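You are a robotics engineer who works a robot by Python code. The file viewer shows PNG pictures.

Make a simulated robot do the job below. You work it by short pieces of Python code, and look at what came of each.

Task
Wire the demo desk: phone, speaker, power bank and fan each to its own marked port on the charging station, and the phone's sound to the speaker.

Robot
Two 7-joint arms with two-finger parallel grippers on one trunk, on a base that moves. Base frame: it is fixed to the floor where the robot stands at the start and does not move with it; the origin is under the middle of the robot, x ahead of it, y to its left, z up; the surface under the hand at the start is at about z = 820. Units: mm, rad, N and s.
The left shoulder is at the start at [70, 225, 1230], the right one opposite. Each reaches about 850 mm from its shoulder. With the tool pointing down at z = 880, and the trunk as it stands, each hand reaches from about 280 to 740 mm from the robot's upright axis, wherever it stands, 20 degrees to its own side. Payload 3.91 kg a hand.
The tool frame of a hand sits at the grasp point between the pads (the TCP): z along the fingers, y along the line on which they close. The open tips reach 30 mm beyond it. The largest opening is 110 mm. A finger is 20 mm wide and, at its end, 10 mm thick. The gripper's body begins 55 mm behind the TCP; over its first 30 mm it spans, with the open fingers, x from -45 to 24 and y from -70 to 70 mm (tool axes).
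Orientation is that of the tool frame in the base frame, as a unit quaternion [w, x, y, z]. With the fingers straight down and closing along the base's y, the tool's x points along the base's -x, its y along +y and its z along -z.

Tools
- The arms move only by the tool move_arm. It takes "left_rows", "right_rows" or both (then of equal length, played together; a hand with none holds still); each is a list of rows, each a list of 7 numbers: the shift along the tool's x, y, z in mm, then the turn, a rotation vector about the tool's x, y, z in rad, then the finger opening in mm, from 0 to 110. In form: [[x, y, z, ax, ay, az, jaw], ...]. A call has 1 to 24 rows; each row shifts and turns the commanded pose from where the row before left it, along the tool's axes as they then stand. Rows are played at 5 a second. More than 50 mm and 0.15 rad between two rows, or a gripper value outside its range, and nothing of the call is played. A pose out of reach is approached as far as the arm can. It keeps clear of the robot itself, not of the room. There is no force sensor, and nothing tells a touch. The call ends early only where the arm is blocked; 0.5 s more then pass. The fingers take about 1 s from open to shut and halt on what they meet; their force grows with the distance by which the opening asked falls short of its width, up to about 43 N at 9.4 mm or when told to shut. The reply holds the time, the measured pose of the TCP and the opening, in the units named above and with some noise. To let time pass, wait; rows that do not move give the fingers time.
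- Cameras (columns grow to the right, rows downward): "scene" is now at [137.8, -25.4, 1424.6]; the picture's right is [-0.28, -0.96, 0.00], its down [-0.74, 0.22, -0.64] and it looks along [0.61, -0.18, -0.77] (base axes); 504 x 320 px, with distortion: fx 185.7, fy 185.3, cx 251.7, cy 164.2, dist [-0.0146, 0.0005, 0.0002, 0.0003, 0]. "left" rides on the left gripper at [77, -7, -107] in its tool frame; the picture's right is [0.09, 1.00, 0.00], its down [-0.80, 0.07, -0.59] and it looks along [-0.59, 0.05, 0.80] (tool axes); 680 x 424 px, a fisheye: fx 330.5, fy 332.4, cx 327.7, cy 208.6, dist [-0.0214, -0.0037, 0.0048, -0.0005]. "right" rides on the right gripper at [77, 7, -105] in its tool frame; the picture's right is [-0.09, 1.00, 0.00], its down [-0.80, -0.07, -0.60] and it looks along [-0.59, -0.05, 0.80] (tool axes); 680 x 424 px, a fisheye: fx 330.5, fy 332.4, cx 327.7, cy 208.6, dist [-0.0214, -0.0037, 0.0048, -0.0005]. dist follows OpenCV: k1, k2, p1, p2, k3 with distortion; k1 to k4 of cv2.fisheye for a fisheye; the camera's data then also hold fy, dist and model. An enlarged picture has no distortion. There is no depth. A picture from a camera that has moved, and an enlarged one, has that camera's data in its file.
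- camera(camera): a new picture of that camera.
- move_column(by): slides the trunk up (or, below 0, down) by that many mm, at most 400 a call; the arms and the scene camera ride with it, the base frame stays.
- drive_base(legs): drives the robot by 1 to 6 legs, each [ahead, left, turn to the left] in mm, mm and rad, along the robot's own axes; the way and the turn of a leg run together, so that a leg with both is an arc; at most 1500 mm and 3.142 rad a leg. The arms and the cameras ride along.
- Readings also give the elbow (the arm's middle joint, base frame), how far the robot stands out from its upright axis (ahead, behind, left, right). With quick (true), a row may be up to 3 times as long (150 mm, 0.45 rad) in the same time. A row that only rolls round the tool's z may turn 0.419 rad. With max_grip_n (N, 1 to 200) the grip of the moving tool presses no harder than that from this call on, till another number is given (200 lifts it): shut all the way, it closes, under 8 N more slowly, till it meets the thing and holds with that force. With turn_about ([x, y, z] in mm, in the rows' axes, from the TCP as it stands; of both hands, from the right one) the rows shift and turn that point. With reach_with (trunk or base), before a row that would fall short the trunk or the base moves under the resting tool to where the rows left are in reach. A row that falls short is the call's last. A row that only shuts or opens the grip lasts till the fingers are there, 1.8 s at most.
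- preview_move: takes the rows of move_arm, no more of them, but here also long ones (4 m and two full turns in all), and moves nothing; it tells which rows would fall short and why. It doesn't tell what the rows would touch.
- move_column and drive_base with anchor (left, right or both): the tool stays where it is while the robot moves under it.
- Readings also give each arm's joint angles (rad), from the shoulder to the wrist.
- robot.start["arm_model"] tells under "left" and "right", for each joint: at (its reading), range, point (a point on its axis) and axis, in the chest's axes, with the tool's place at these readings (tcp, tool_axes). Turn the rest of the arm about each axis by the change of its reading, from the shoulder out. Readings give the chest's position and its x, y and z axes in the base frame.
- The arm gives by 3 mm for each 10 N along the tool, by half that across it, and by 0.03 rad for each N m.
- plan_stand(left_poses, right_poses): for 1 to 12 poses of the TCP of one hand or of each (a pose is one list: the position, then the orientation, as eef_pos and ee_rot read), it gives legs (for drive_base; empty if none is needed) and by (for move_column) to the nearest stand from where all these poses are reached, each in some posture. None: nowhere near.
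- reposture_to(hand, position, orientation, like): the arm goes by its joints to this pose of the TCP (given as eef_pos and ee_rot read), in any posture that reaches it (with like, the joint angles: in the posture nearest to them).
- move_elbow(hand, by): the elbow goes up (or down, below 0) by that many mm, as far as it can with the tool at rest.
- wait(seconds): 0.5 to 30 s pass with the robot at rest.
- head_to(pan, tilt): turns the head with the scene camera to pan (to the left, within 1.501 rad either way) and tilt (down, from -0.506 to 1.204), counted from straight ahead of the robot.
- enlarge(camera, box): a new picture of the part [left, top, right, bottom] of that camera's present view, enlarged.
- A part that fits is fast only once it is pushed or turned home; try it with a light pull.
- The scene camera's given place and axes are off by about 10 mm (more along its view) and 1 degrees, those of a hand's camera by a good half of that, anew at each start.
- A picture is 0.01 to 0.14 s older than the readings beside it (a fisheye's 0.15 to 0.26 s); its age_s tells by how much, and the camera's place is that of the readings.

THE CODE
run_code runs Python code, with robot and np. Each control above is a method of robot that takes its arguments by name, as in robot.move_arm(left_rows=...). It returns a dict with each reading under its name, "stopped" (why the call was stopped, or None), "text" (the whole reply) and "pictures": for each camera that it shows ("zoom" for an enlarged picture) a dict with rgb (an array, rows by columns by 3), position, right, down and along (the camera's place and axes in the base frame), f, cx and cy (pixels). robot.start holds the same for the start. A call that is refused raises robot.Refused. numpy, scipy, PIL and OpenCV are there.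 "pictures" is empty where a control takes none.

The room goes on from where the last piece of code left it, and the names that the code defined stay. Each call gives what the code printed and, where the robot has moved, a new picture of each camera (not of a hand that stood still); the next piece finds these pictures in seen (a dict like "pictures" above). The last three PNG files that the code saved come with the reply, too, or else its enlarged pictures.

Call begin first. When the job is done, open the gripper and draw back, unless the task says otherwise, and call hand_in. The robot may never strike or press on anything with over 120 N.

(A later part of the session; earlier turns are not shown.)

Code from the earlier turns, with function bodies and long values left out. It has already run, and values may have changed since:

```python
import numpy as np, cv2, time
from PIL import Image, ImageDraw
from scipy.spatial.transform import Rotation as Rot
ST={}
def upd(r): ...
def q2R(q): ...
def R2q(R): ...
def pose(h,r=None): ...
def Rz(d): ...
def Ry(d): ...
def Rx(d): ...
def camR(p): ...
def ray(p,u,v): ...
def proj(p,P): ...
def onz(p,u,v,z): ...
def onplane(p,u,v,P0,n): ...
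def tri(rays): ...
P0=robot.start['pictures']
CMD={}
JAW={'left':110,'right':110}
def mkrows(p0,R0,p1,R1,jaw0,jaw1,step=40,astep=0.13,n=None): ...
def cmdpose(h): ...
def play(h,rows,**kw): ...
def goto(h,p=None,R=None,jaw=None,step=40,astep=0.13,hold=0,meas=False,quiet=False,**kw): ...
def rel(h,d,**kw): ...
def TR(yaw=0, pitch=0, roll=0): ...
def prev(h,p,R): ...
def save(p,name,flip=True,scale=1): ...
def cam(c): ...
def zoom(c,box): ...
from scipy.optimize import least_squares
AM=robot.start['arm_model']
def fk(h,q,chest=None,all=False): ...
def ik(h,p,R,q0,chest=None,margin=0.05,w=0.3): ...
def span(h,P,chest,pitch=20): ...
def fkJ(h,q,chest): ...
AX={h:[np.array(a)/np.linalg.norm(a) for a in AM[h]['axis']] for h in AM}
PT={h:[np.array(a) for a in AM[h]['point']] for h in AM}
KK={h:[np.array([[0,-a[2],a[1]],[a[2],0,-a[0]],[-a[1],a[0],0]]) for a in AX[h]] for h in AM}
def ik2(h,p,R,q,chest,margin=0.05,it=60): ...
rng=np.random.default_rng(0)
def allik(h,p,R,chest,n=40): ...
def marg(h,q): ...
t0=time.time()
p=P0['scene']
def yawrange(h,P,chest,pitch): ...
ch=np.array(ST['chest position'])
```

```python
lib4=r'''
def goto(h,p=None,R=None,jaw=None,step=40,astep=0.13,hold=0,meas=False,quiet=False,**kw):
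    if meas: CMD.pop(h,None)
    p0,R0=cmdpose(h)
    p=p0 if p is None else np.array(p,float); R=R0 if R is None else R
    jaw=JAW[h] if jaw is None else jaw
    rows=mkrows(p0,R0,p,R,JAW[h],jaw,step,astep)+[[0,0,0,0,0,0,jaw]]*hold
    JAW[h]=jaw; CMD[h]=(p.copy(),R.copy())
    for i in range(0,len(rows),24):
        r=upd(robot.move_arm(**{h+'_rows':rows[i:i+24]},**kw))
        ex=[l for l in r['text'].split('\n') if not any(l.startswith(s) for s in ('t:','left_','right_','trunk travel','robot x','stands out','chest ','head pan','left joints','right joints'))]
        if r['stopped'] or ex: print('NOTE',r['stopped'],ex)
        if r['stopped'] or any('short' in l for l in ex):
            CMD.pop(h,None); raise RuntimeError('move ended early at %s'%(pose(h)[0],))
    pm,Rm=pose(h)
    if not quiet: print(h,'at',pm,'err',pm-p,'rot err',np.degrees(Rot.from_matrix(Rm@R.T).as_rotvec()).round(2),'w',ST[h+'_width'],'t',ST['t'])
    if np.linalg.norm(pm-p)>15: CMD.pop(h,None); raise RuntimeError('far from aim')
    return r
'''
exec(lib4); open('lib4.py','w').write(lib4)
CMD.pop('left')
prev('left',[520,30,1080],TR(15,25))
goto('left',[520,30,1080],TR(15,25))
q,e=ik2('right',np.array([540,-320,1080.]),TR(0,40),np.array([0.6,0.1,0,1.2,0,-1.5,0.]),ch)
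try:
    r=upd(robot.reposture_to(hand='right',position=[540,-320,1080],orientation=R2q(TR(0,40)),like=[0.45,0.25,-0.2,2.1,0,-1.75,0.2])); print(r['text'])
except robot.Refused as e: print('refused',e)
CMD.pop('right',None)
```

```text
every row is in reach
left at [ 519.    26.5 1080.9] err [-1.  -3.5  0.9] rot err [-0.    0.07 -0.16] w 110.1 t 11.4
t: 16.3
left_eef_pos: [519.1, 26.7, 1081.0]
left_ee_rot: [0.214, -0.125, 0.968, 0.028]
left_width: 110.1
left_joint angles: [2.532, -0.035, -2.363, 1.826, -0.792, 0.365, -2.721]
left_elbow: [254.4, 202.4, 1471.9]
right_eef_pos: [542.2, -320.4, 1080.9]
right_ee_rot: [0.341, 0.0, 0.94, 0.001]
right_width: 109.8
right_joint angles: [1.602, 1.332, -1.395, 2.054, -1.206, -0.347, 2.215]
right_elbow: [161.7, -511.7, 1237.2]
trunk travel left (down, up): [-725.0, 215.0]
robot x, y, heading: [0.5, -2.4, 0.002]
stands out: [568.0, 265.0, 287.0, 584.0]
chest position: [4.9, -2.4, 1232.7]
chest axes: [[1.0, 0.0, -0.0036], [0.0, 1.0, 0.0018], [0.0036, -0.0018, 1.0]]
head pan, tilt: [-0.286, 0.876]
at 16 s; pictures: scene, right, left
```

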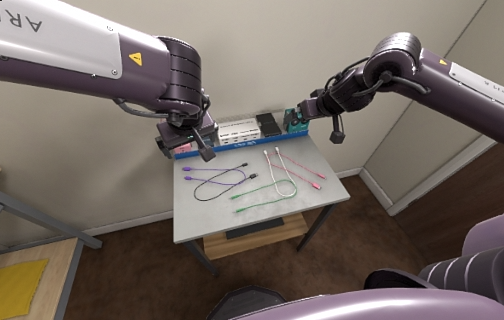

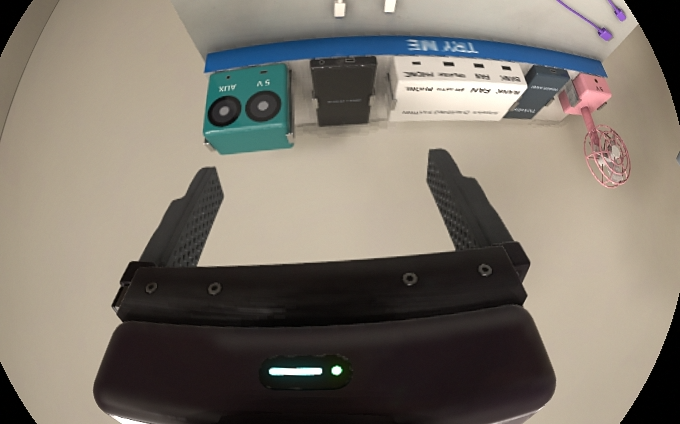

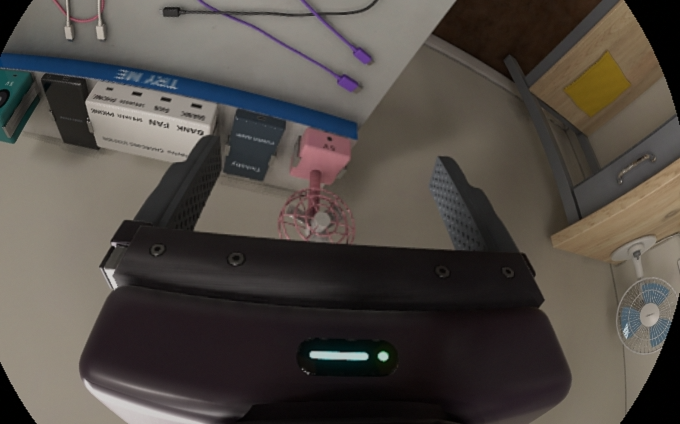

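```python
ch=np.array(ST['chest position'])
for P,R in (([600,-320,1060],TR(0,40)),):
    q,e=ik2('right',np.array(P,float),R,np.array([0.6,0.4,-0.3,1.6,0,-1.5,0.3]),ch); print(q,e)
    try:
        r=upd(robot.reposture_to(hand='right',position=P,orientation=R2q(R),like=[float(x) for x in q])); print(r['right_joint angles'],r['right_elbow'],r['stopped'])
    except robot.Refused as e: print('refused',e)
CMD.pop('right',None)
```

```text
[ 0.485 -0.11   0.375  1.898 -0.248 -1.666 -0.142] 0.0034469029202127063
[1.264, 1.148, -1.059, 1.81, -1.208, -0.45, 2.039] [207.4, -491.4, 1200.5] None
at 18 s; pictures: scene, right
```

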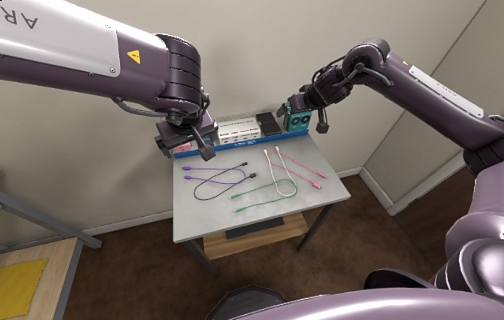

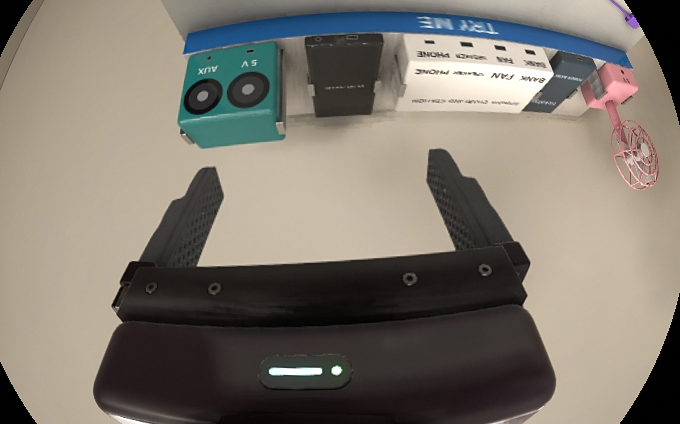

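```python
r=upd(robot.move_elbow(hand='right',by=-150)); print(r['text'])
```

```text
t: 19.2
left_eef_pos: [519.1, 26.9, 1080.8]
left_ee_rot: [0.214, -0.126, 0.968, 0.029]
left_width: 110.1
left_joint angles: [2.532, -0.033, -2.361, 1.827, -0.794, 0.365, -2.721]
left_elbow: [254.7, 200.6, 1469.4]
right_eef_pos: [601.1, -320.5, 1057.8]
right_ee_rot: [0.342, -0.003, 0.94, 0.001]
right_width: 109.8
right_joint angles: [0.819, 0.916, -0.403, 1.761, -1.461, -0.682, 1.894]
right_elbow: [222.3, -456.7, 1116.9]
right hand out of reach, approached as far as the arm can: row 1
trunk travel left (down, up): [-729.0, 211.0]
robot x, y, heading: [0.5, -2.4, 0.002]
stands out: [628.0, 265.0, 288.0, 539.0]
chest position: [4.6, -2.6, 1232.8]
chest axes: [[1.0, 0.0, -0.0042], [0.0, 1.0, 0.0017], [0.0042, -0.0017, 1.0]]
head pan, tilt: [-0.286, 0.876]
at 19 s; pictures: scene
```

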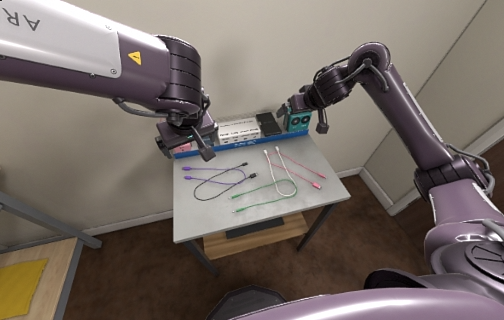

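```python
CMD.pop('right',None)
goto('right',[620,-320,1080],TR(0,75))
r=upd(robot.move_elbow(hand='right',by=-200)); print(r['right_joint angles'],r['right_elbow'],[l for l in r['text'].split('\n') if 'reach' in l])
CMD.pop('right',None)
prev('right',[600,-320,960],TR(0,20))
```

```text
right at [ 618.8 -318.9 1082.6] err [-1.2  1.1  2.6] rot err [ 0.12  0.11 -0.34] w 109.8 t 20.7
[0.164, 0.113, 0.316, 2.011, -0.494, -0.822, 0.349] [136.7, -266.5, 946.0] ['right hand out of reach, approached as far as the arm can: row 1']
every row is in reach
at 23 s; pictures: scene, right
```

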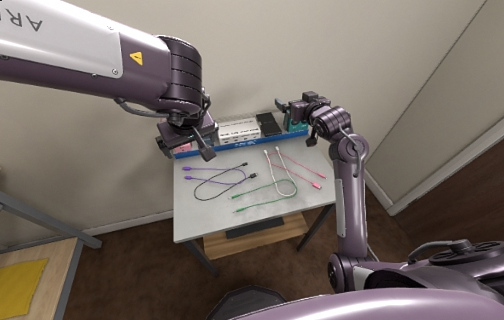

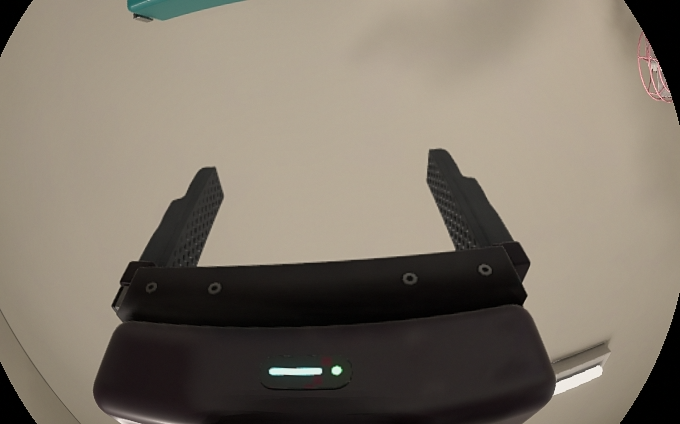

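```python
goto('right',[600,-320,960],TR(0,25))
print(ST['right_joint angles'],ST['right_elbow'],ST['chest position'])
for y in (-90,90): prev('right',[600,-320,900],TR(y,20))
prev('right',[600,-320,900],TR(0,0))
prev('right',[450,-380,870],TR(0,20))
```

```text
right at [ 601.  -320.4  959.3] err [ 1.  -0.4 -0.7] rot err [-0.42  0.04 -0.21] w 109.8 t 27.8
[1.316, 1.016, -1.309, 1.576, -1.222, -0.353, 2.019] [242.7, -471.0, 1190.7] [6.0, -1.6, 1233.1]
right hand would fall short: row 3, 4 (row 3: joint 5, 7 at its end (1 is at the shoulder); short by 9.0 mm and 0.279 rad; another posture of the arm reaches the last pose; with reach_with the robot looks for a place from which the rows are in reach)
every row is in reach
every row is in reach
every row is in reach
at 28 s; pictures: scene, right
```

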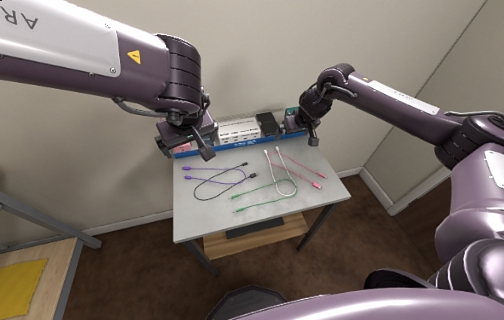

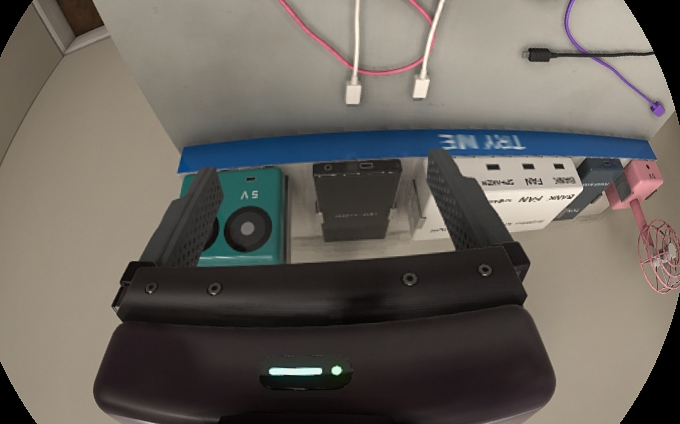

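```python
import pickle
def canreach(h,p,R):
    p0,R0=cmdpose(h)
    r=robot.preview_move(**{h+'_rows':mkrows(p0,R0,np.array(p,float),R,0,JAW[h],n=6)})
    return 'every row is in reach' in r['text']
def shot(h,box):
    z=zoom(h,box); z['joints']=ST[h+'_joint angles']; z['chest']=ST['chest position']; return z
VR=[]
def aimpose(T,yaw,pitch,roll,dist,off=(0,-0.25)):
    # tool pose so that point T lies at distance dist in the upper middle of the camera's view
    R=TR(yaw,pitch,roll); c=np.array([77,0,-106.]); a=np.array([-0.59,0,0.8]); dn=np.array([-0.8,0,-0.6])
    d=a+off[1]*dn; d/=np.linalg.norm(d)
    return np.array(T)-R@(c+d*dist),R
T=[725,-230,850]
plan=[(T,0,20,0,260),(T,25,20,0,260),(T,45,25,0,270),(T,20,35,12,270),(T,-15,30,-12,270),(T,0,8,0,270),(T,10,12,15,280),(T,10,15,-15,280),([725,-380,860],-20,25,0,260),([725,-380,860],10,25,0,250),([725,-310,850],0,35,0,230),([725,-150,850],25,30,0,240),(T,0,25,0,340)]
for a in plan:
    p,R=aimpose(*a); print(a,p,canreach('right',p,R))
```

```text
([725, -230, 850], 0, 20, 0, 260) [ 658.562 -230.     968.973] True
([725, -230, 850], 25, 20, 0, 260) [ 664.787 -258.078  968.973] True
([725, -230, 850], 45, 25, 0, 270) [ 665.67  -289.33   969.509] True
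([725, -230, 850], 20, 35, 12, 270) [ 635.184 -285.507  950.87 ] True
([725, -230, 850], -15, 30, -12, 270) [ 640.214 -183.23   959.299] True
([725, -230, 850], 0, 8, 0, 270) [ 679.701 -230.     988.818] True
([725, -230, 850], 10, 12, 15, 280) [ 671.862 -277.104  988.687] True
([725, -230, 850], 10, 15, -15, 280) [ 651.789 -206.059  985.438] True
([725, -380, 860], -20, 25, 0, 260) [ 653.062 -353.817  972.73 ] True
([725, -380, 860], 10, 25, 0, 250) [ 656.848 -392.017  965.951] True
([725, -310, 850], 0, 35, 0, 230) [ 655.284 -310.     931.525] True
([725, -150, 850], 25, 30, 0, 240) [ 661.323 -179.693  943.403] True
([725, -230, 850], 0, 25, 0, 340) [ 589.634 -230.    1016.962] True
at 28 s; pictures: scene
```

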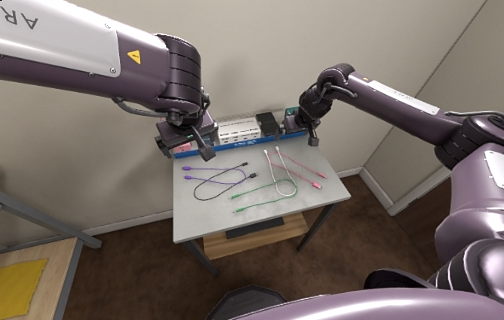

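```python
try:
    r=upd(robot.reposture_to(hand='left',position=[520,230,1060],orientation=R2q(TR(0,30)),like=[1.5,1.1,-1.4,1.8,-1.2,-0.35,2.1])); print(r['left_joint angles'],r['left_elbow'],r['stopped'],r['left_eef_pos'])
except robot.Refused as e: print('refused',e)
CMD.pop('left',None)
for a in plan:
    p,R=aimpose(*a); goto('right',p,R,hold=2)
    VR.append(shot('right',[190,0,470,280]))
pickle.dump(VR,open('VR.pkl','wb'))
def sheet(ims,name,cols=3,size=450,flip=True):
    rows=(len(ims)+cols-1)//cols; S=Image.new('RGB',(cols*size,rows*size))
    for i,p in enumerate(ims):
        im=Image.fromarray(p['rgb'] if isinstance(p,dict) else p)
        if flip: im=im.rotate(180)
        S.paste(im.resize((size,int(size*im.height/im.width)),Image.LANCZOS),((i%cols)*size,(i//cols)*size))
    S.save(name)
sheet(VR,'a.png',cols=4,size=380)
```

```text
[1.682, 1.045, -1.491, 2.058, -1.412, -0.312, 2.55] [235.7, 475.8, 1257.5] None [519.9, 230.6, 1060.2]
right at [ 659.4 -230.2  969.7] err [ 0.838 -0.2    0.727] rot err [-0.32 -0.04 -0.17] w 109.8 t 36.6
right at [ 665.7 -258.4  968.8] err [ 0.913 -0.322 -0.173] rot err [ 0.07  0.09 -0.24] w 109.8 t 38.2
right at [ 666.  -289.8  967.9] err [ 0.33  -0.47  -1.609] rot err [-0.3  -0.13 -0.03] w 109.8 t 39.4
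right at [ 636.2 -286.   950.1] err [ 1.016 -0.493 -0.77 ] rot err [-0.45  0.02 -0.23] w 109.8 t 41.2
right at [ 640.3 -182.5  958.2] err [ 0.086  0.73  -1.099] rot err [-0.36  0.01 -0.15] w 109.8 t 43.1
right at [ 680.9 -229.6  988.7] err [ 1.199  0.4   -0.118] rot err [-0.55 -0.02 -0.38] w 109.8 t 45.5
right at [ 670.2 -278.6  988.1] err [-1.662 -1.496 -0.587] rot err [-0.25  0.26 -0.38] w 109.8 t 46.8
right at [ 649.6 -206.   982.9] err [-2.189  0.059 -2.538] rot err [-0.42  0.33 -0.06] w 109.8 t 49.0
right at [ 651.8 -355.   973.3] err [-1.262 -1.183  0.57 ] rot err [-0.5   0.23  0.07] w 109.8 t 51.5
right at [ 655.6 -391.1  966.2] err [-1.248  0.917  0.249] rot err [-0.3   0.05 -0.19] w 109.8 t 53.2
right at [ 654.9 -310.3  931.5] err [-0.384 -0.3   -0.025] rot err [-0.08  0.2  -0.51] w 109.8 t 54.5
right at [ 661.5 -183.   942.3] err [ 0.177 -3.307 -1.103] rot err [-0.45  0.24 -0.35] w 109.8 t 56.5
right at [ 591.3 -231.6 1016.9] err [ 1.666 -1.6   -0.062] rot err [-0.37  0.04 -0.43] w 109.8 t 58.0
at 58 s; pictures: scene, right, left, a.png
```

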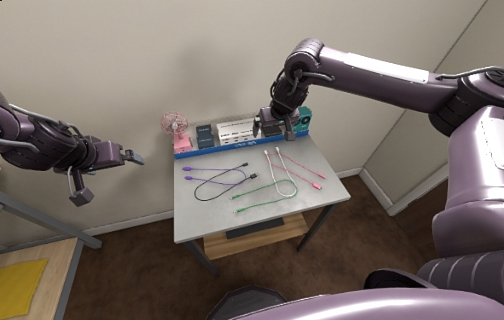

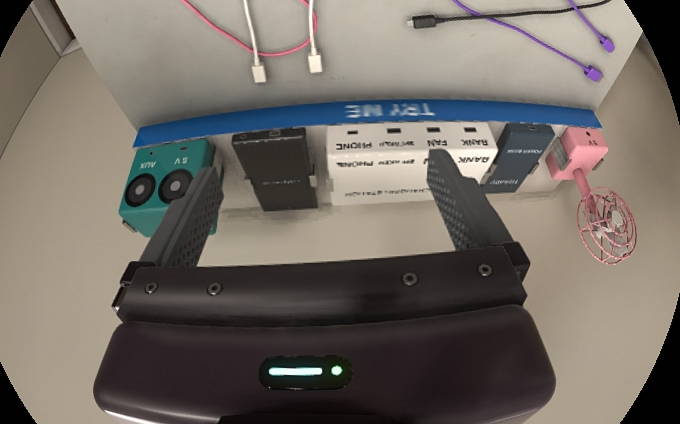

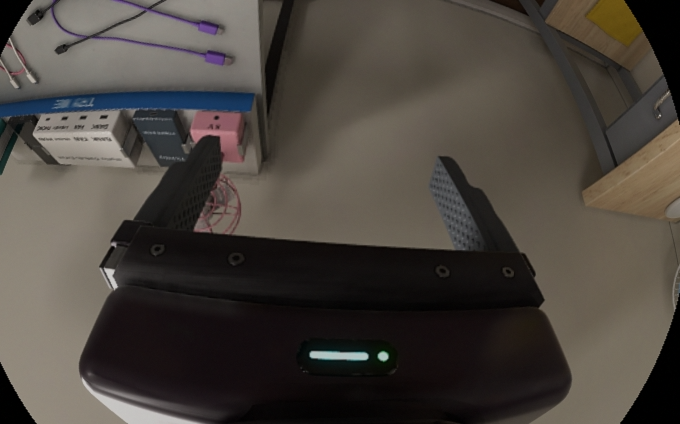

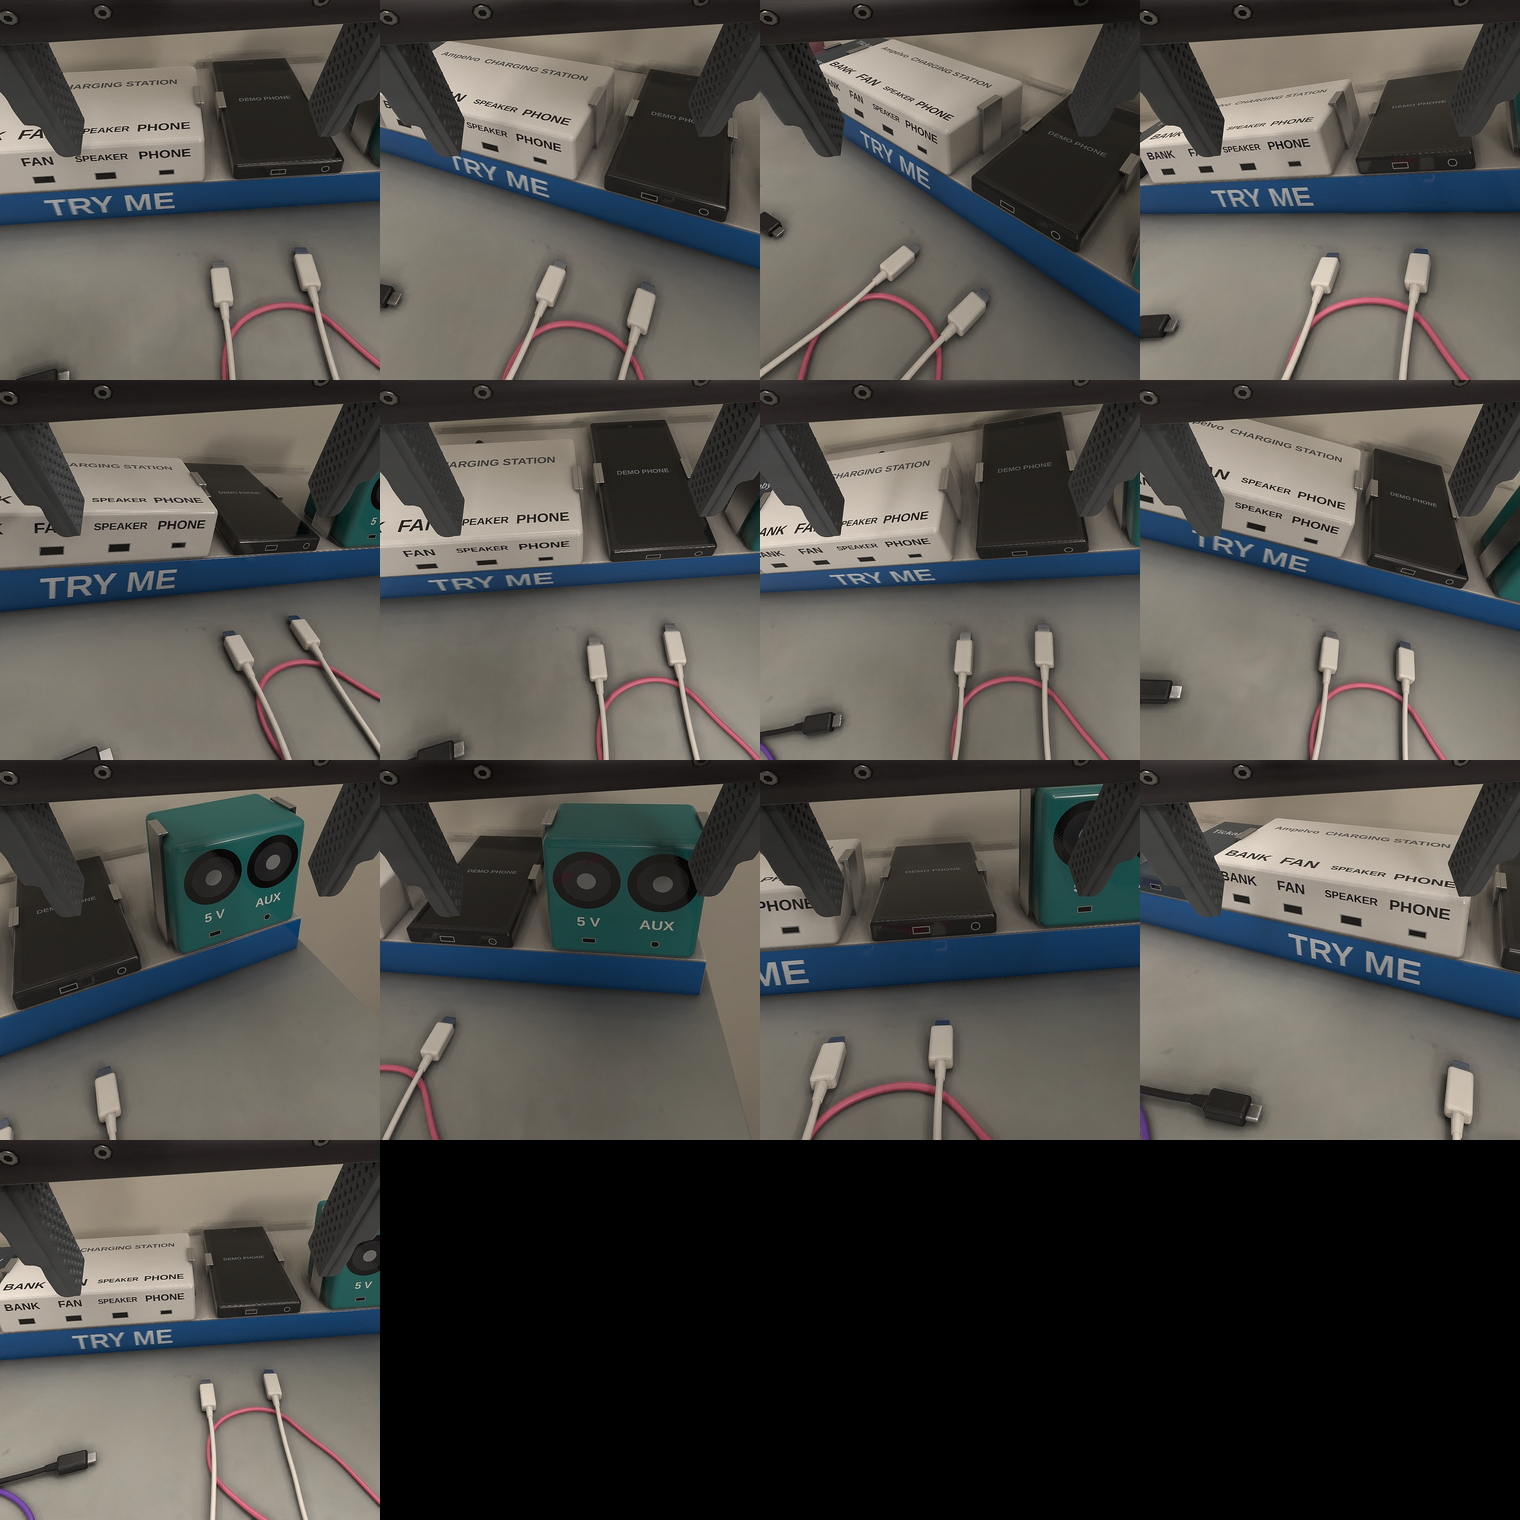

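```python
lib5=r'''
from scipy.sparse import lil_matrix
sift=cv2.SIFT_create(contrastThreshold=0.012,edgeThreshold=8,enable_precise_upscale=True)
def feats(p,mask=None):
    g=cv2.cvtColor(p['rgb'],cv2.COLOR_RGB2GRAY)
    g=(255*(g/255.)**0.7).astype(np.uint8)
    k,d=sift.detectAndCompute(g,mask)
    d=np.sqrt(d/d.sum(1,keepdims=True)).astype(np.float32)
    return np.array([x.pt for x in k]),d,np.array([x.size for x in k])
def dirs(p,uv):
    c=np.c_[(uv[:,0]-p['cx'])/p['f'],(uv[:,1]-p['cy'])/p.get('fy',p['f']),np.ones(len(uv))]
    w=c@camR(p).T; return w/np.linalg.norm(w,axis=1,keepdims=True)
def tracks(V,F,gate=5,ratio=0.8,box=((400,950),(-520,200),(790,1000)),minlen=3):
    par={}
    def find(a):
        while par.setdefault(a,a)!=a: a=par[a]
        return a
    bf=cv2.BFMatcher(); E=[]
    key=lambda i,k:(i,round(F[i][0][k][0],1),round(F[i][0][k][1],1))
    for i in range(len(V)):
      for j in range(i+1,len(V)):
        m=bf.knnMatch(F[i][1],F[j][1],k=2); Di=dirs(V[i],F[i][0]); Dj=dirs(V[j],F[j][0])
        for a,b in m:
            if a.distance>ratio*b.distance: continue
            if np.linalg.norm(F[i][0][a.queryIdx]-F[j][0][a.trainIdx])<3: continue
            d1,d2=Di[a.queryIdx],Dj[a.trainIdx]
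            if d1@d2>0.9995: continue
            P,e=tri([(V[i]['position'],d1),(V[j]['position'],d2)])
            if e[0]<gate and all(box[k][0]<P[k]<box[k][1] for k in range(3)):
                par[find(key(i,a.queryIdx))]=find(key(j,a.trainIdx))
    G={}
    for a in list(par): G.setdefault(find(a),[]).append(a)
    return [g for g in G.values() if len(g)>=minlen and len({a[0] for a in g})==len(g)]
def corr(p,D):
    # picture with its mount corrected by D (3 shift in mm, 3 turn in rad, camera axes)
    q=dict(p); R=camR(p); q['position']=np.array(p['position'])+R@D[:3]; R2=R@Rot.from_rotvec(D[3:]).as_matrix()
    q['right'],q['down'],q['along']=R2.T; return q
def BA(V,TK,D0=np.zeros(6),sp=0.3,sr=0.0015,fixD=False):
    nv=len(V); obs=np.array([(t,a[0],a[1],a[2]) for t,g in enumerate(TK) for a in g]); ti=obs[:,0].astype(int); vi=obs[:,1].astype(int)
    Vc=[corr(v,D0) for v in V]
    X0=np.array([tri([ray(Vc[a[0]],a[1],a[2]) for a in g])[0] for g in TK])
    Rs=np.array([camR(v) for v in V]); Cs=np.array([v['position'] for v in V]); f=np.array([v['f'] for v in V]); cc=np.array([[v['cx'],v['cy']] for v in V])
    def res(x):
        D=x[:6]; N=x[6:6+6*nv].reshape(nv,6); X=x[6+6*nv:].reshape(-1,3)
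        C=Cs+Rs@D[:3]+N[:,:3]; R=Rot.from_rotvec(N[:,3:]/200).as_matrix()@Rs@Rot.from_rotvec(D[3:]/200).as_matrix()
        c=np.einsum('nji,nj->ni',R[vi],X[ti]-C[vi]); uv=c[:,:2]/c[:,2:]*f[vi,None]+cc[vi]
        e=(uv-obs[:,2:])/0.5; n=np.linalg.norm(e,axis=1,keepdims=True)+1e-9
        e=e/n*np.sqrt(np.log1p(n**2/2)*2)
        return np.r_[e.ravel(),(N/np.r_[[sp]*3,[sr*200]*3]).ravel(),(D-np.r_[D0[:3],D0[3:]*200])/(0.001 if fixD else 8)]
    x0=np.r_[D0[:3],D0[3:]*200,np.zeros(6*nv),X0.ravel()]
    S=lil_matrix((2*len(obs)+6*nv+6,len(x0)),dtype=int)
    for k in range(len(obs)):
        S[2*k:2*k+2,:6]=1; S[2*k:2*k+2,6+6*vi[k]:12+6*vi[k]]=1; b=6+6*nv+3*ti[k]; S[2*k:2*k+2,b:b+3]=1
    for k in range(6*nv): S[2*len(obs)+k,6+k]=1
    for k in range(6): S[2*len(obs)+6*nv+k,k]=1
    from scipy.optimize._numdiff import approx_derivative, group_columns
    import scipy.sparse as sps, scipy.sparse.linalg as spl
    S=S.tocsr(); gr=group_columns(S); x=x0; lam=1e-3; r=res(x)
    for it in range(60):
        J=approx_derivative(res,x,method='2-point',abs_step=1e-4,sparsity=(S,gr)); H=(J.T@J).tocsc(); g=J.T@r
        while True:
            dx=-spl.spsolve(H+lam*sps.identity(len(x),format='csc'),g); r2=res(x+dx)
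            if r2@r2<r@r or lam>1e6: break
            lam*=5
        done=r@r-r2@r2<1e-2; x=x+dx; r=r2; lam/=4
        if done: break
    e=np.linalg.norm(r[:2*len(obs)].reshape(-1,2),axis=1); e=np.sqrt(2*np.expm1(e**2/2))*0.5
    D=np.r_[x[:3],x[3:6]/200]; N=x[6:6+6*nv].reshape(nv,6).copy(); N[:,3:]/=200
    cov=np.linalg.inv(H.toarray()+1e-9*np.eye(len(x)))[:6,:6]
    return D,N,x[6+6*nv:].reshape(-1,3),e,ti,vi,np.sqrt(np.diag(cov))
def applyN(p,N):
    q=dict(p); q['position']=p['position']+N[:3]; R=Rot.from_rotvec(N[3:]).as_matrix()@camR(p); q['right'],q['down'],q['along']=R.T; return q
'''
open('lib5.py','w').write(lib5); exec(lib5)
t0=time.time()
FR=[feats(v) for v in VR]; print([len(f[0]) for f in FR])
TK=tracks(VR,FR); print(len(TK),sum(map(len,TK)))
D,N,X,e,ti,vi,sd=BA(VR,TK); print(D,np.median(e),sd); 
TK=tracks([corr(v,D) for v in VR],FR,gate=0.8,ratio=0.85); print(len(TK),sum(map(len,TK)))
D,N,X,e,ti,vi,sd=BA(VR,TK,D); print(D[:3],np.degrees(D[3:]),np.median(e),sd); print(np.c_[N[:,:3],N[:,3:]*1000,np.bincount(vi)])
print(time.time()-t0)
for v in VR[:13]:
    pp,RR=v['tcp']; print(RR.T@(v['position']-pp))
```

```text
[715, 659, 520, 584, 657, 736, 608, 704, 376, 445, 516, 690, 759]
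198 853
[  4.729   0.7   -15.037  -0.004  -0.     -0.003] 0.38434250346763904 [0.463 0.696 0.591 0.331 0.343 0.331]
213 983
[  4.202   1.04  -15.225] [-0.192  0.131 -0.199] 0.34978880489745623 [0.429 0.651 0.565 0.313 0.316 0.299]
[[  0.153   0.641  -0.554   0.047  -0.133   2.385 124.   ]
 [  0.376  -0.366   0.083  -1.184  -2.092  -0.706  96.   ]
 [  0.012  -0.341  -0.197  -1.772   0.785  -0.535  66.   ]
 [  0.036  -0.472  -0.174  -1.795   1.229  -0.39   82.   ]
 [ -0.352   0.163   0.271  -0.628  -0.66   -0.126  65.   ]
 [  0.46   -0.083  -0.469   0.73   -1.145  -2.518  96.   ]
 [ -0.558  -0.007  -0.022   1.912   1.243  -0.597  94.   ]
 [ -0.224  -0.355   0.36   -0.22    1.405  -0.733 104.   ]
 [ -0.27   -0.308   0.249  -1.32   -0.162  -0.621  26.   ]
 [ -0.107   0.08    0.194  -0.306  -0.433   1.605  14.   ]
 [  0.524   0.624  -0.205   0.621  -0.659   0.47   43.   ]
 [ -0.563   0.685   0.912   2.222   0.831   2.052  87.   ]
 [  0.533  -0.236  -0.434  -0.824  -0.533  -0.58   86.   ]]
24.822102069854736
[  76.544    5.366 -105.97 ]
[  77.783    6.492 -105.351]
[  77.37     6.399 -106.463]
[  77.147    5.466 -105.408]
[  75.941    6.055 -105.404]
[  78.463    5.381 -106.353]
[  75.981    4.195 -105.429]
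[  76.052    4.897 -105.519]
[  76.788    7.095 -105.844]
[  76.075    5.096 -105.781]
[  76.865    4.547 -106.051]
[  77.854    5.509 -103.951]
[  77.218    6.202 -107.463]
at 58 s; pictures: none, as the robot has not moved
```

```python
DM={'right':D.copy(),'left':np.zeros(6)}
VRc=[applyN(corr(v,D),N[i]) for i,v in enumerate(VR)]
good=np.array([e[ti==t].max()<1.2 for t in range(len(TK))])
import matplotlib; matplotlib.use('Agg'); import matplotlib.pyplot as plt
fig,ax=plt.subplots(2,1,figsize=(12,9)); ax[0].scatter(X[good,1],X[good,0],c=X[good,2],s=8); ax[0].grid(); ax[1].scatter(X[good,1],X[good,2],c=X[good,0],s=8); ax[1].grid(); plt.savefig('a.png')
for nm,m in (('station',(X[:,2]>850)&(X[:,2]<872)&(X[:,1]>-225)&(X[:,1]<-40)),('rail',(X[:,2]>822)&(X[:,2]<846)&(X[:,0]>700))):
    Y=X[m&good]; A=np.c_[np.ones(len(Y)),Y[:,1]+150,Y[:,2]-850]; s=least_squares(lambda c:A@c-Y[:,0],[730,0,0],loss='cauchy',f_scale=0.3); print(nm,len(Y),s.x,np.median(abs(s.fun)))
```

```text
Traceback (most recent call last):
  File "code21", line 5, in <module>
    import matplotlib; matplotlib.use('Agg'); import matplotlib.pyplot as plt
    ^^^^^^^^^^^^^^^^^
ModuleNotFoundError: No module named 'matplotlib'
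at 58 s; pictures: none, as the robot has not moved
```

```python
for nm,m in (('station',(X[:,2]>850)&(X[:,2]<872)&(X[:,1]>-225)&(X[:,1]<-40)),('rail',(X[:,2]>822)&(X[:,2]<846)&(X[:,0]>700))):
    Y=X[m&good]; A=np.c_[np.ones(len(Y)),Y[:,1]+150,Y[:,2]-850]; s=least_squares(lambda c:A@c-Y[:,0],[730,0,0],loss='cauchy',f_scale=0.3); print(nm,len(Y),s.x,np.median(abs(s.fun)))
Y=X[good]; print(Y[np.argsort(Y[:,1])].round(1))
```

```text
station 3 [682.489   0.019   1.47 ] 7.582912076031789e-11
rail 20 [715.575   0.024  -0.   ] 0.21428065883452518
[[ 708.8 -392.   890.3]
 [ 861.5 -336.4  870.8]
 [ 672.9 -298.6  827.9]
 [ 647.8 -297.9  829.4]
 [ 790.4 -295.8  872.4]
 [ 648.1 -293.7  830.8]
 [ 713.1 -257.7  870.7]
 [ 644.3 -244.5  825.5]
 [ 641.3 -243.3  825.6]
 [ 642.4 -243.   826.2]
 [ 644.2 -238.9  830.1]
 [ 680.4 -226.2  822. ]
 [ 729.3 -223.6  898.7]
 [ 712.8 -222.7  889. ]
 [ 727.5 -222.6  898.9]
 [ 712.8 -221.5  887.7]
 [ 712.7 -221.4  888. ]
 [ 782.7 -219.5  899.1]
 [ 712.4 -215.1  871.2]
 [ 681.6 -213.9  822.1]
 [ 789.3 -205.   897.9]
 [ 714.5 -203.8  835.7]
 [ 714.8 -203.6  842.6]
 [ 714.4 -202.1  839.6]
 [ 714.  -201.6  836.2]
 [ 713.3 -199.5  884.9]
 [ 725.5 -199.3  898.8]
 [ 785.9 -198.   898.7]
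 [ 713.6 -196.6  887.4]
 [ 713.3 -195.7  888.7]
 [ 729.7 -195.5  898.7]
 [ 713.8 -194.5  888.3]
 [ 729.9 -193.9  898.4]
 [ 727.8 -193.3  899.2]
 [ 713.4 -193.1  890. ]
 [ 731.1 -192.6  898.6]
 [ 725.5 -192.5  899. ]
 [ 713.8 -192.3  845.9]
 [ 786.5 -190.6  898.2]
 [ 714.1 -189.   840.9]
 [ 713.3 -188.5  887.6]
 [ 715.1 -186.2  832.9]
 [ 730.  -185.   898.8]
 [ 785.1 -184.5  898.5]
 [ 714.7 -184.2  836.7]
 [ 714.9 -183.9  844.8]
 [ 728.2 -183.9  898.6]
 [ 714.5 -183.4  840.3]
 [ 714.8 -182.2  844. ]
 [ 786.8 -182.   898.3]
 [ 731.  -181.6  898.4]
 [ 787.6 -180.4  898.6]
 [ 713.7 -179.3  888.5]
 [ 716.  -177.9  846. ]
 [ 727.2 -176.5  898.5]
 [ 713.8 -175.8  887.4]
 [ 713.8 -175.8  885.6]
 [ 713.5 -175.8  889.5]
 [ 730.1 -175.3  898.6]
 [ 785.6 -175.   898.4]
 [ 728.7 -174.9  898.7]
 [ 713.7 -174.2  888. ]
 [ 713.4 -173.5  872.8]
 [ 728.1 -169.8  898.9]
 [ 714.1 -168.1  886.8]
 [ 714.1 -166.7  887.7]
 [ 728.5 -166.   898.6]
 [ 714.9 -165.3  846.3]
 [ 729.8 -164.5  898.4]
 [ 714.2 -160.7  887.4]
 [ 714.4 -160.6  889.2]
 [ 729.7 -160.2  898.2]
 [ 784.2 -160.   898.8]
 [ 713.2 -159.9  871.1]
 [ 729.4 -159.8  898.4]
 [ 715.3 -159.   844.5]
 [ 787.3 -158.4  898.5]
 [ 714.2 -154.5  888.1]
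 [ 715.1 -153.6  885.2]
 [ 786.9 -153.6  898.2]
 [ 618.5 -152.9  826. ]
 [ 612.4 -151.9  823.4]
 [ 729.7 -151.4  898.2]
 [ 715.5 -150.8  834.3]
 [ 785.7 -150.5  898.6]
 [ 715.  -149.8  843.8]
 [ 715.  -149.6  837.7]
 [ 610.6 -148.3  824.4]
 [ 611.9 -146.4  827.6]
 [ 715.6 -145.9  842.3]
 [ 715.8 -141.4  835.2]
 [ 716.  -138.5  845.2]
 [ 716.1 -135.3  848.4]
 [ 714.3 -134.7  890.6]
 [ 715.  -134.2  884.7]
 [ 787.8 -131.2  898.7]
 [ 713.9 -129.9  871.1]
 [ 716.5 -126.7  844.6]
 [ 715.  -126.2  886.5]
 [ 730.1 -125.   898.7]
 [ 729.  -122.6  898.5]
 [ 715.1 -122.2  884.5]
 [ 715.1 -121.7  888.5]
 [ 716.2 -120.5  846.4]
 [ 731.5 -120.1  898.2]
 [ 715.2 -118.1  888.6]
 [ 715.1 -116.6  884.6]
 [ 715.1 -116.6  889.9]
 [ 732.4 -115.4  898. ]
 [ 716.3  -70.3  886.8]]
at 58 s; pictures: none, as the robot has not moved
```

```python
m=good&(X[:,2]>882)&(X[:,2]<892)&(X[:,0]<718); Y=X[m]; A=np.c_[np.ones(len(Y)),Y[:,1]+150]; s=least_squares(lambda c:A@c-Y[:,0],[714,0],loss='cauchy',f_scale=0.3); print(len(Y),s.x,np.median(abs(s.fun)))
Y=X[good&(abs(X[:,2]-898.5)<1)]; A=np.c_[np.ones(len(Y)),Y[:,0]-714,Y[:,1]+150]; print(np.linalg.lstsq(A,Y[:,2],rcond=None)[0])
FX,FS=s.x
def facept(y,z,dx=0): return np.array([FX+FS*(y+150)+dx,y,z])
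def warp(p,O,U,Vv,w,h,s):
    # picture of the plane O+U*a+V*b, centred on O, s px/mm
    a,b=np.meshgrid((np.arange(int(w*s))-(int(w*s)-1)/2)/s,(np.arange(int(h*s))-(int(h*s)-1)/2)/s)
    P=np.array(O)+a[...,None]*np.array(U)+b[...,None]*np.array(Vv)
    uv=proj(p,P.reshape(-1,3)).reshape(*a.shape,2).astype(np.float32)
    return cv2.remap(p['rgb'],uv[...,0],uv[...,1],cv2.INTER_CUBIC)
def front(p,y,z,w,h,s): return warp(p,facept(y,z),[-FS,-1,0],[0,0,-1],w,h,s)
ims=[front(VRc[i],-260,875,440,50,3.5) for i in (0,1,3,4,8,9,10,11,12)]
Image.fromarray(np.vstack(ims)).save('a.png')
Image.fromarray(front(VRc[9],-400,890,160,140,5)).save('b.png')
```

```text
30 [714.42    0.023] 0.06677661067681129
[898.518  -0.002  -0.004]
at 58 s; pictures: a.png, b.png
```

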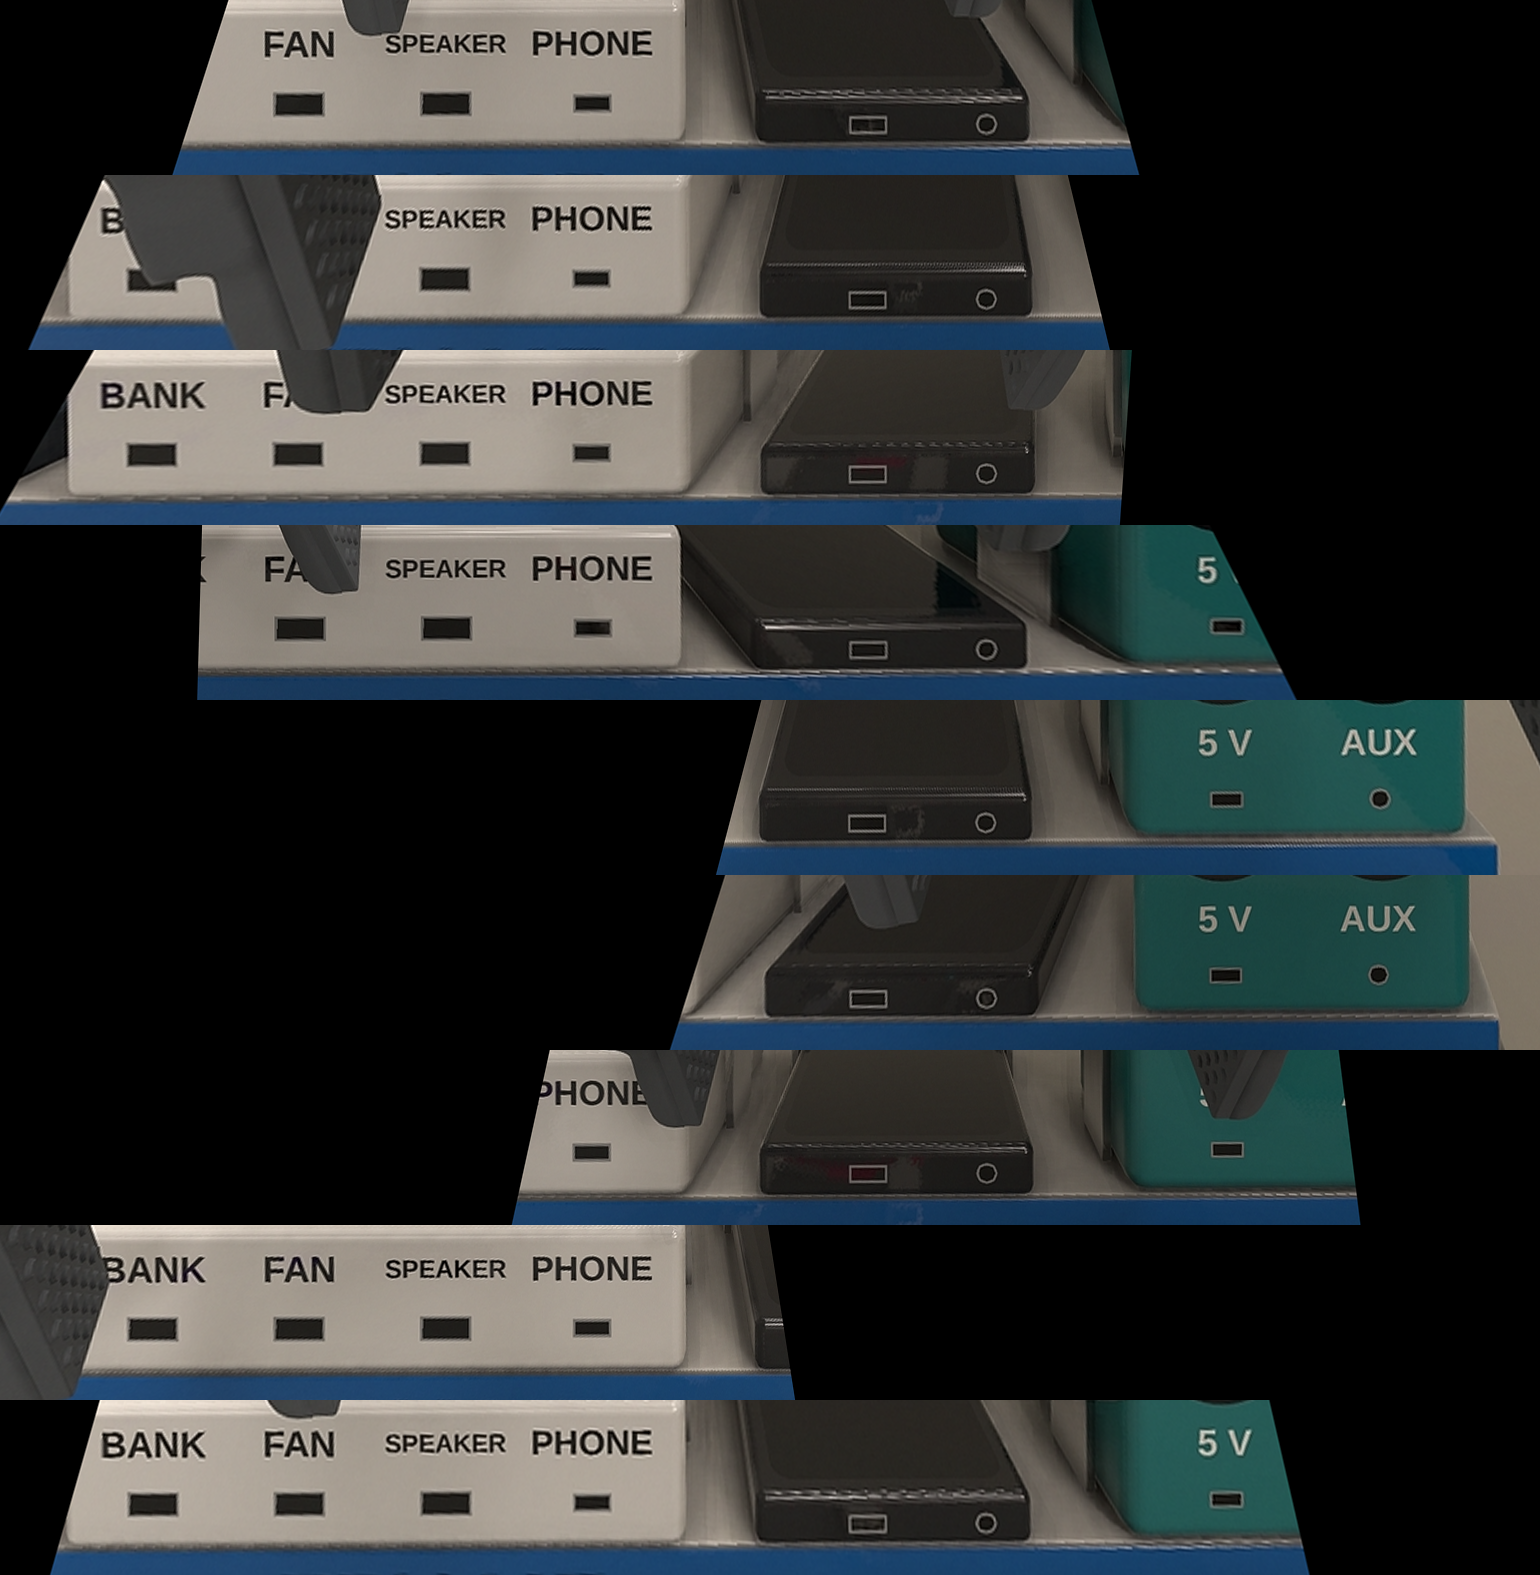

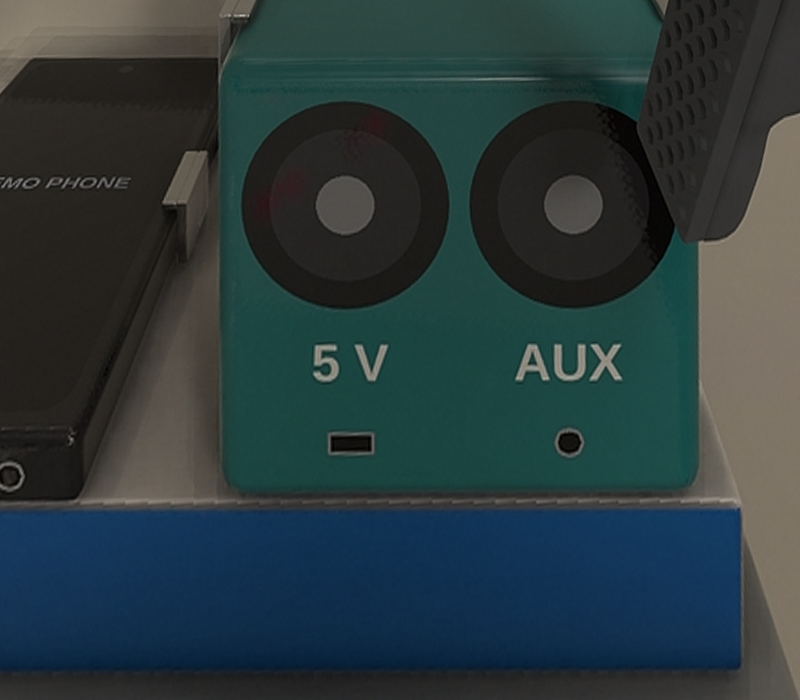

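```python
goto('right',[540,-380,1000],TR(0,25))
T=[716,-40,865]
planL=[([716,40,865],0,25,0,290),([716,20,865],-20,25,0,260),(T,-25,20,0,260),(T,-45,25,0,270),(T,-20,35,-12,270),(T,10,30,12,270),(T,0,12,0,290),([716,-100,865],-10,12,-15,280),([716,-100,865],-10,15,15,280),([716,-130,865],-30,30,0,240),(T,0,35,0,230),([716,50,865],10,40,0,270),(T,0,25,0,340)]
for a in planL:
    p,R=aimpose(*a); print(a,p,canreach('left',p,R))
# fan cage
pp=corr(seen['right'],DM['right'])
```

```text
right at [ 540.7 -382.1 1000.6] err [ 0.7 -2.1  0.6] rot err [-0.29 -0.07 -0.3 ] w 109.8 t 59.8
([716, 40, 865], 0, 25, 0, 290) [617.391  40.    998.067] True
([716, 20, 865], -20, 25, 0, 260) [644.062  46.183 977.73 ] True
([716, -40, 865], -25, 20, 0, 260) [655.787 -11.922 983.973] True
([716, -40, 865], -45, 25, 0, 270) [656.67   19.33  984.509] True
([716, -40, 865], -20, 35, -12, 270) [626.184  15.507 965.87 ] True
([716, -40, 865], 10, 30, 12, 270) [627.46  -79.203 974.299] False
([716, -40, 865], 0, 12, 0, 290) [ 649.852  -40.    1016.839] True
([716, -100, 865], -10, 12, -15, 280) [ 662.862  -52.896 1003.687] True
([716, -100, 865], -10, 15, 15, 280) [ 642.789 -123.941 1000.438] False
([716, -130, 865], -30, 30, 0, 240) [655.154 -94.87  958.403] True
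([716, -40, 865], 0, 35, 0, 230) [646.284 -40.    946.525] True
([716, 50, 865], 10, 40, 0, 270) [605.723  30.555 958.72 ] True
([716, -40, 865], 0, 25, 0, 340) [ 580.634  -40.    1031.962] True
at 60 s; pictures: scene, right
```

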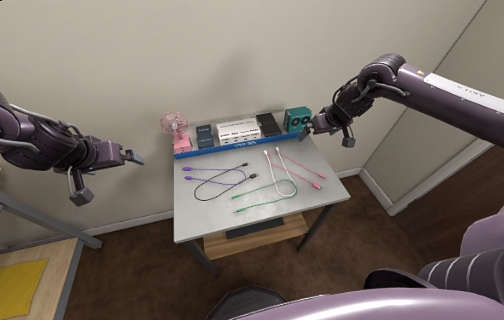

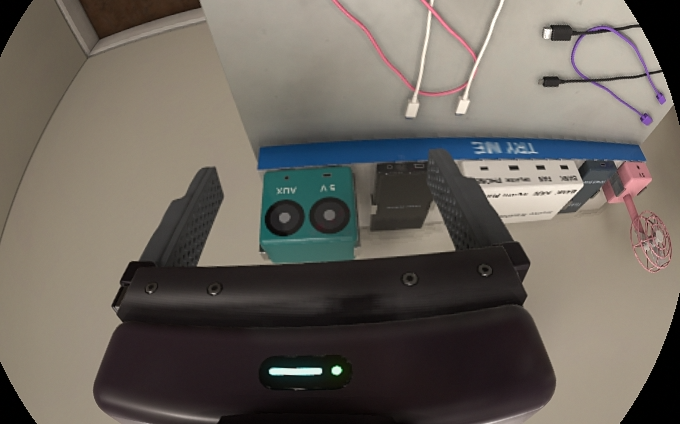

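```python
f1=zoom('scene',[150,105,210,165]); save(f1,'a.png',flip=False)
f2=zoom('right',[540,110,680,250]); save(f2,'b.png',flip=False)
```

```text
at 60 s; pictures: a.png, b.png
```

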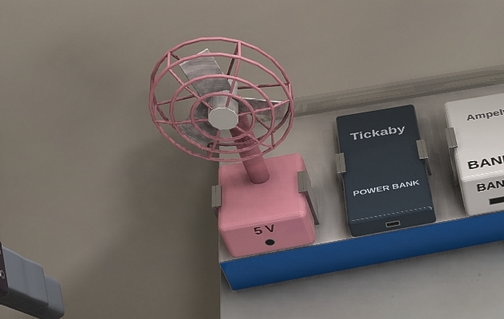

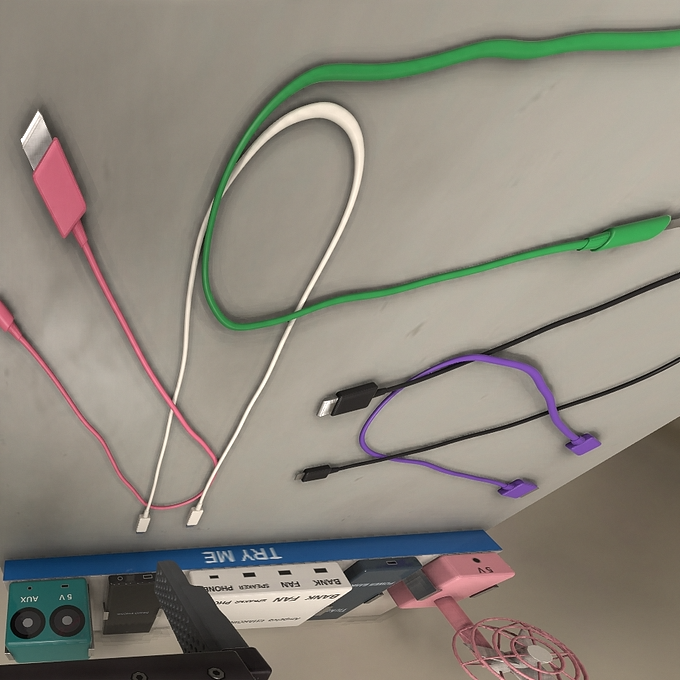

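```python
f2c=corr(f2,DM['right'])
print(tri([ray(f1,222,118),ray(f2c,541,657)]), tri([ray(f1,269,242),ray(f2c,476,561)]))
lc=seen['left']; print(tri([ray(f2c,476,561),ray(lc,217,118)]))
```

```text
(array([738.063,  97.812, 987.154]), [3.99, 3.99]) (array([726.043,  97.711, 872.402]), [5.07, 5.07])
(array([719.626,  98.166, 865.701]), [4.22, 4.22])
at 60 s; pictures: none, as the robot has not moved
```

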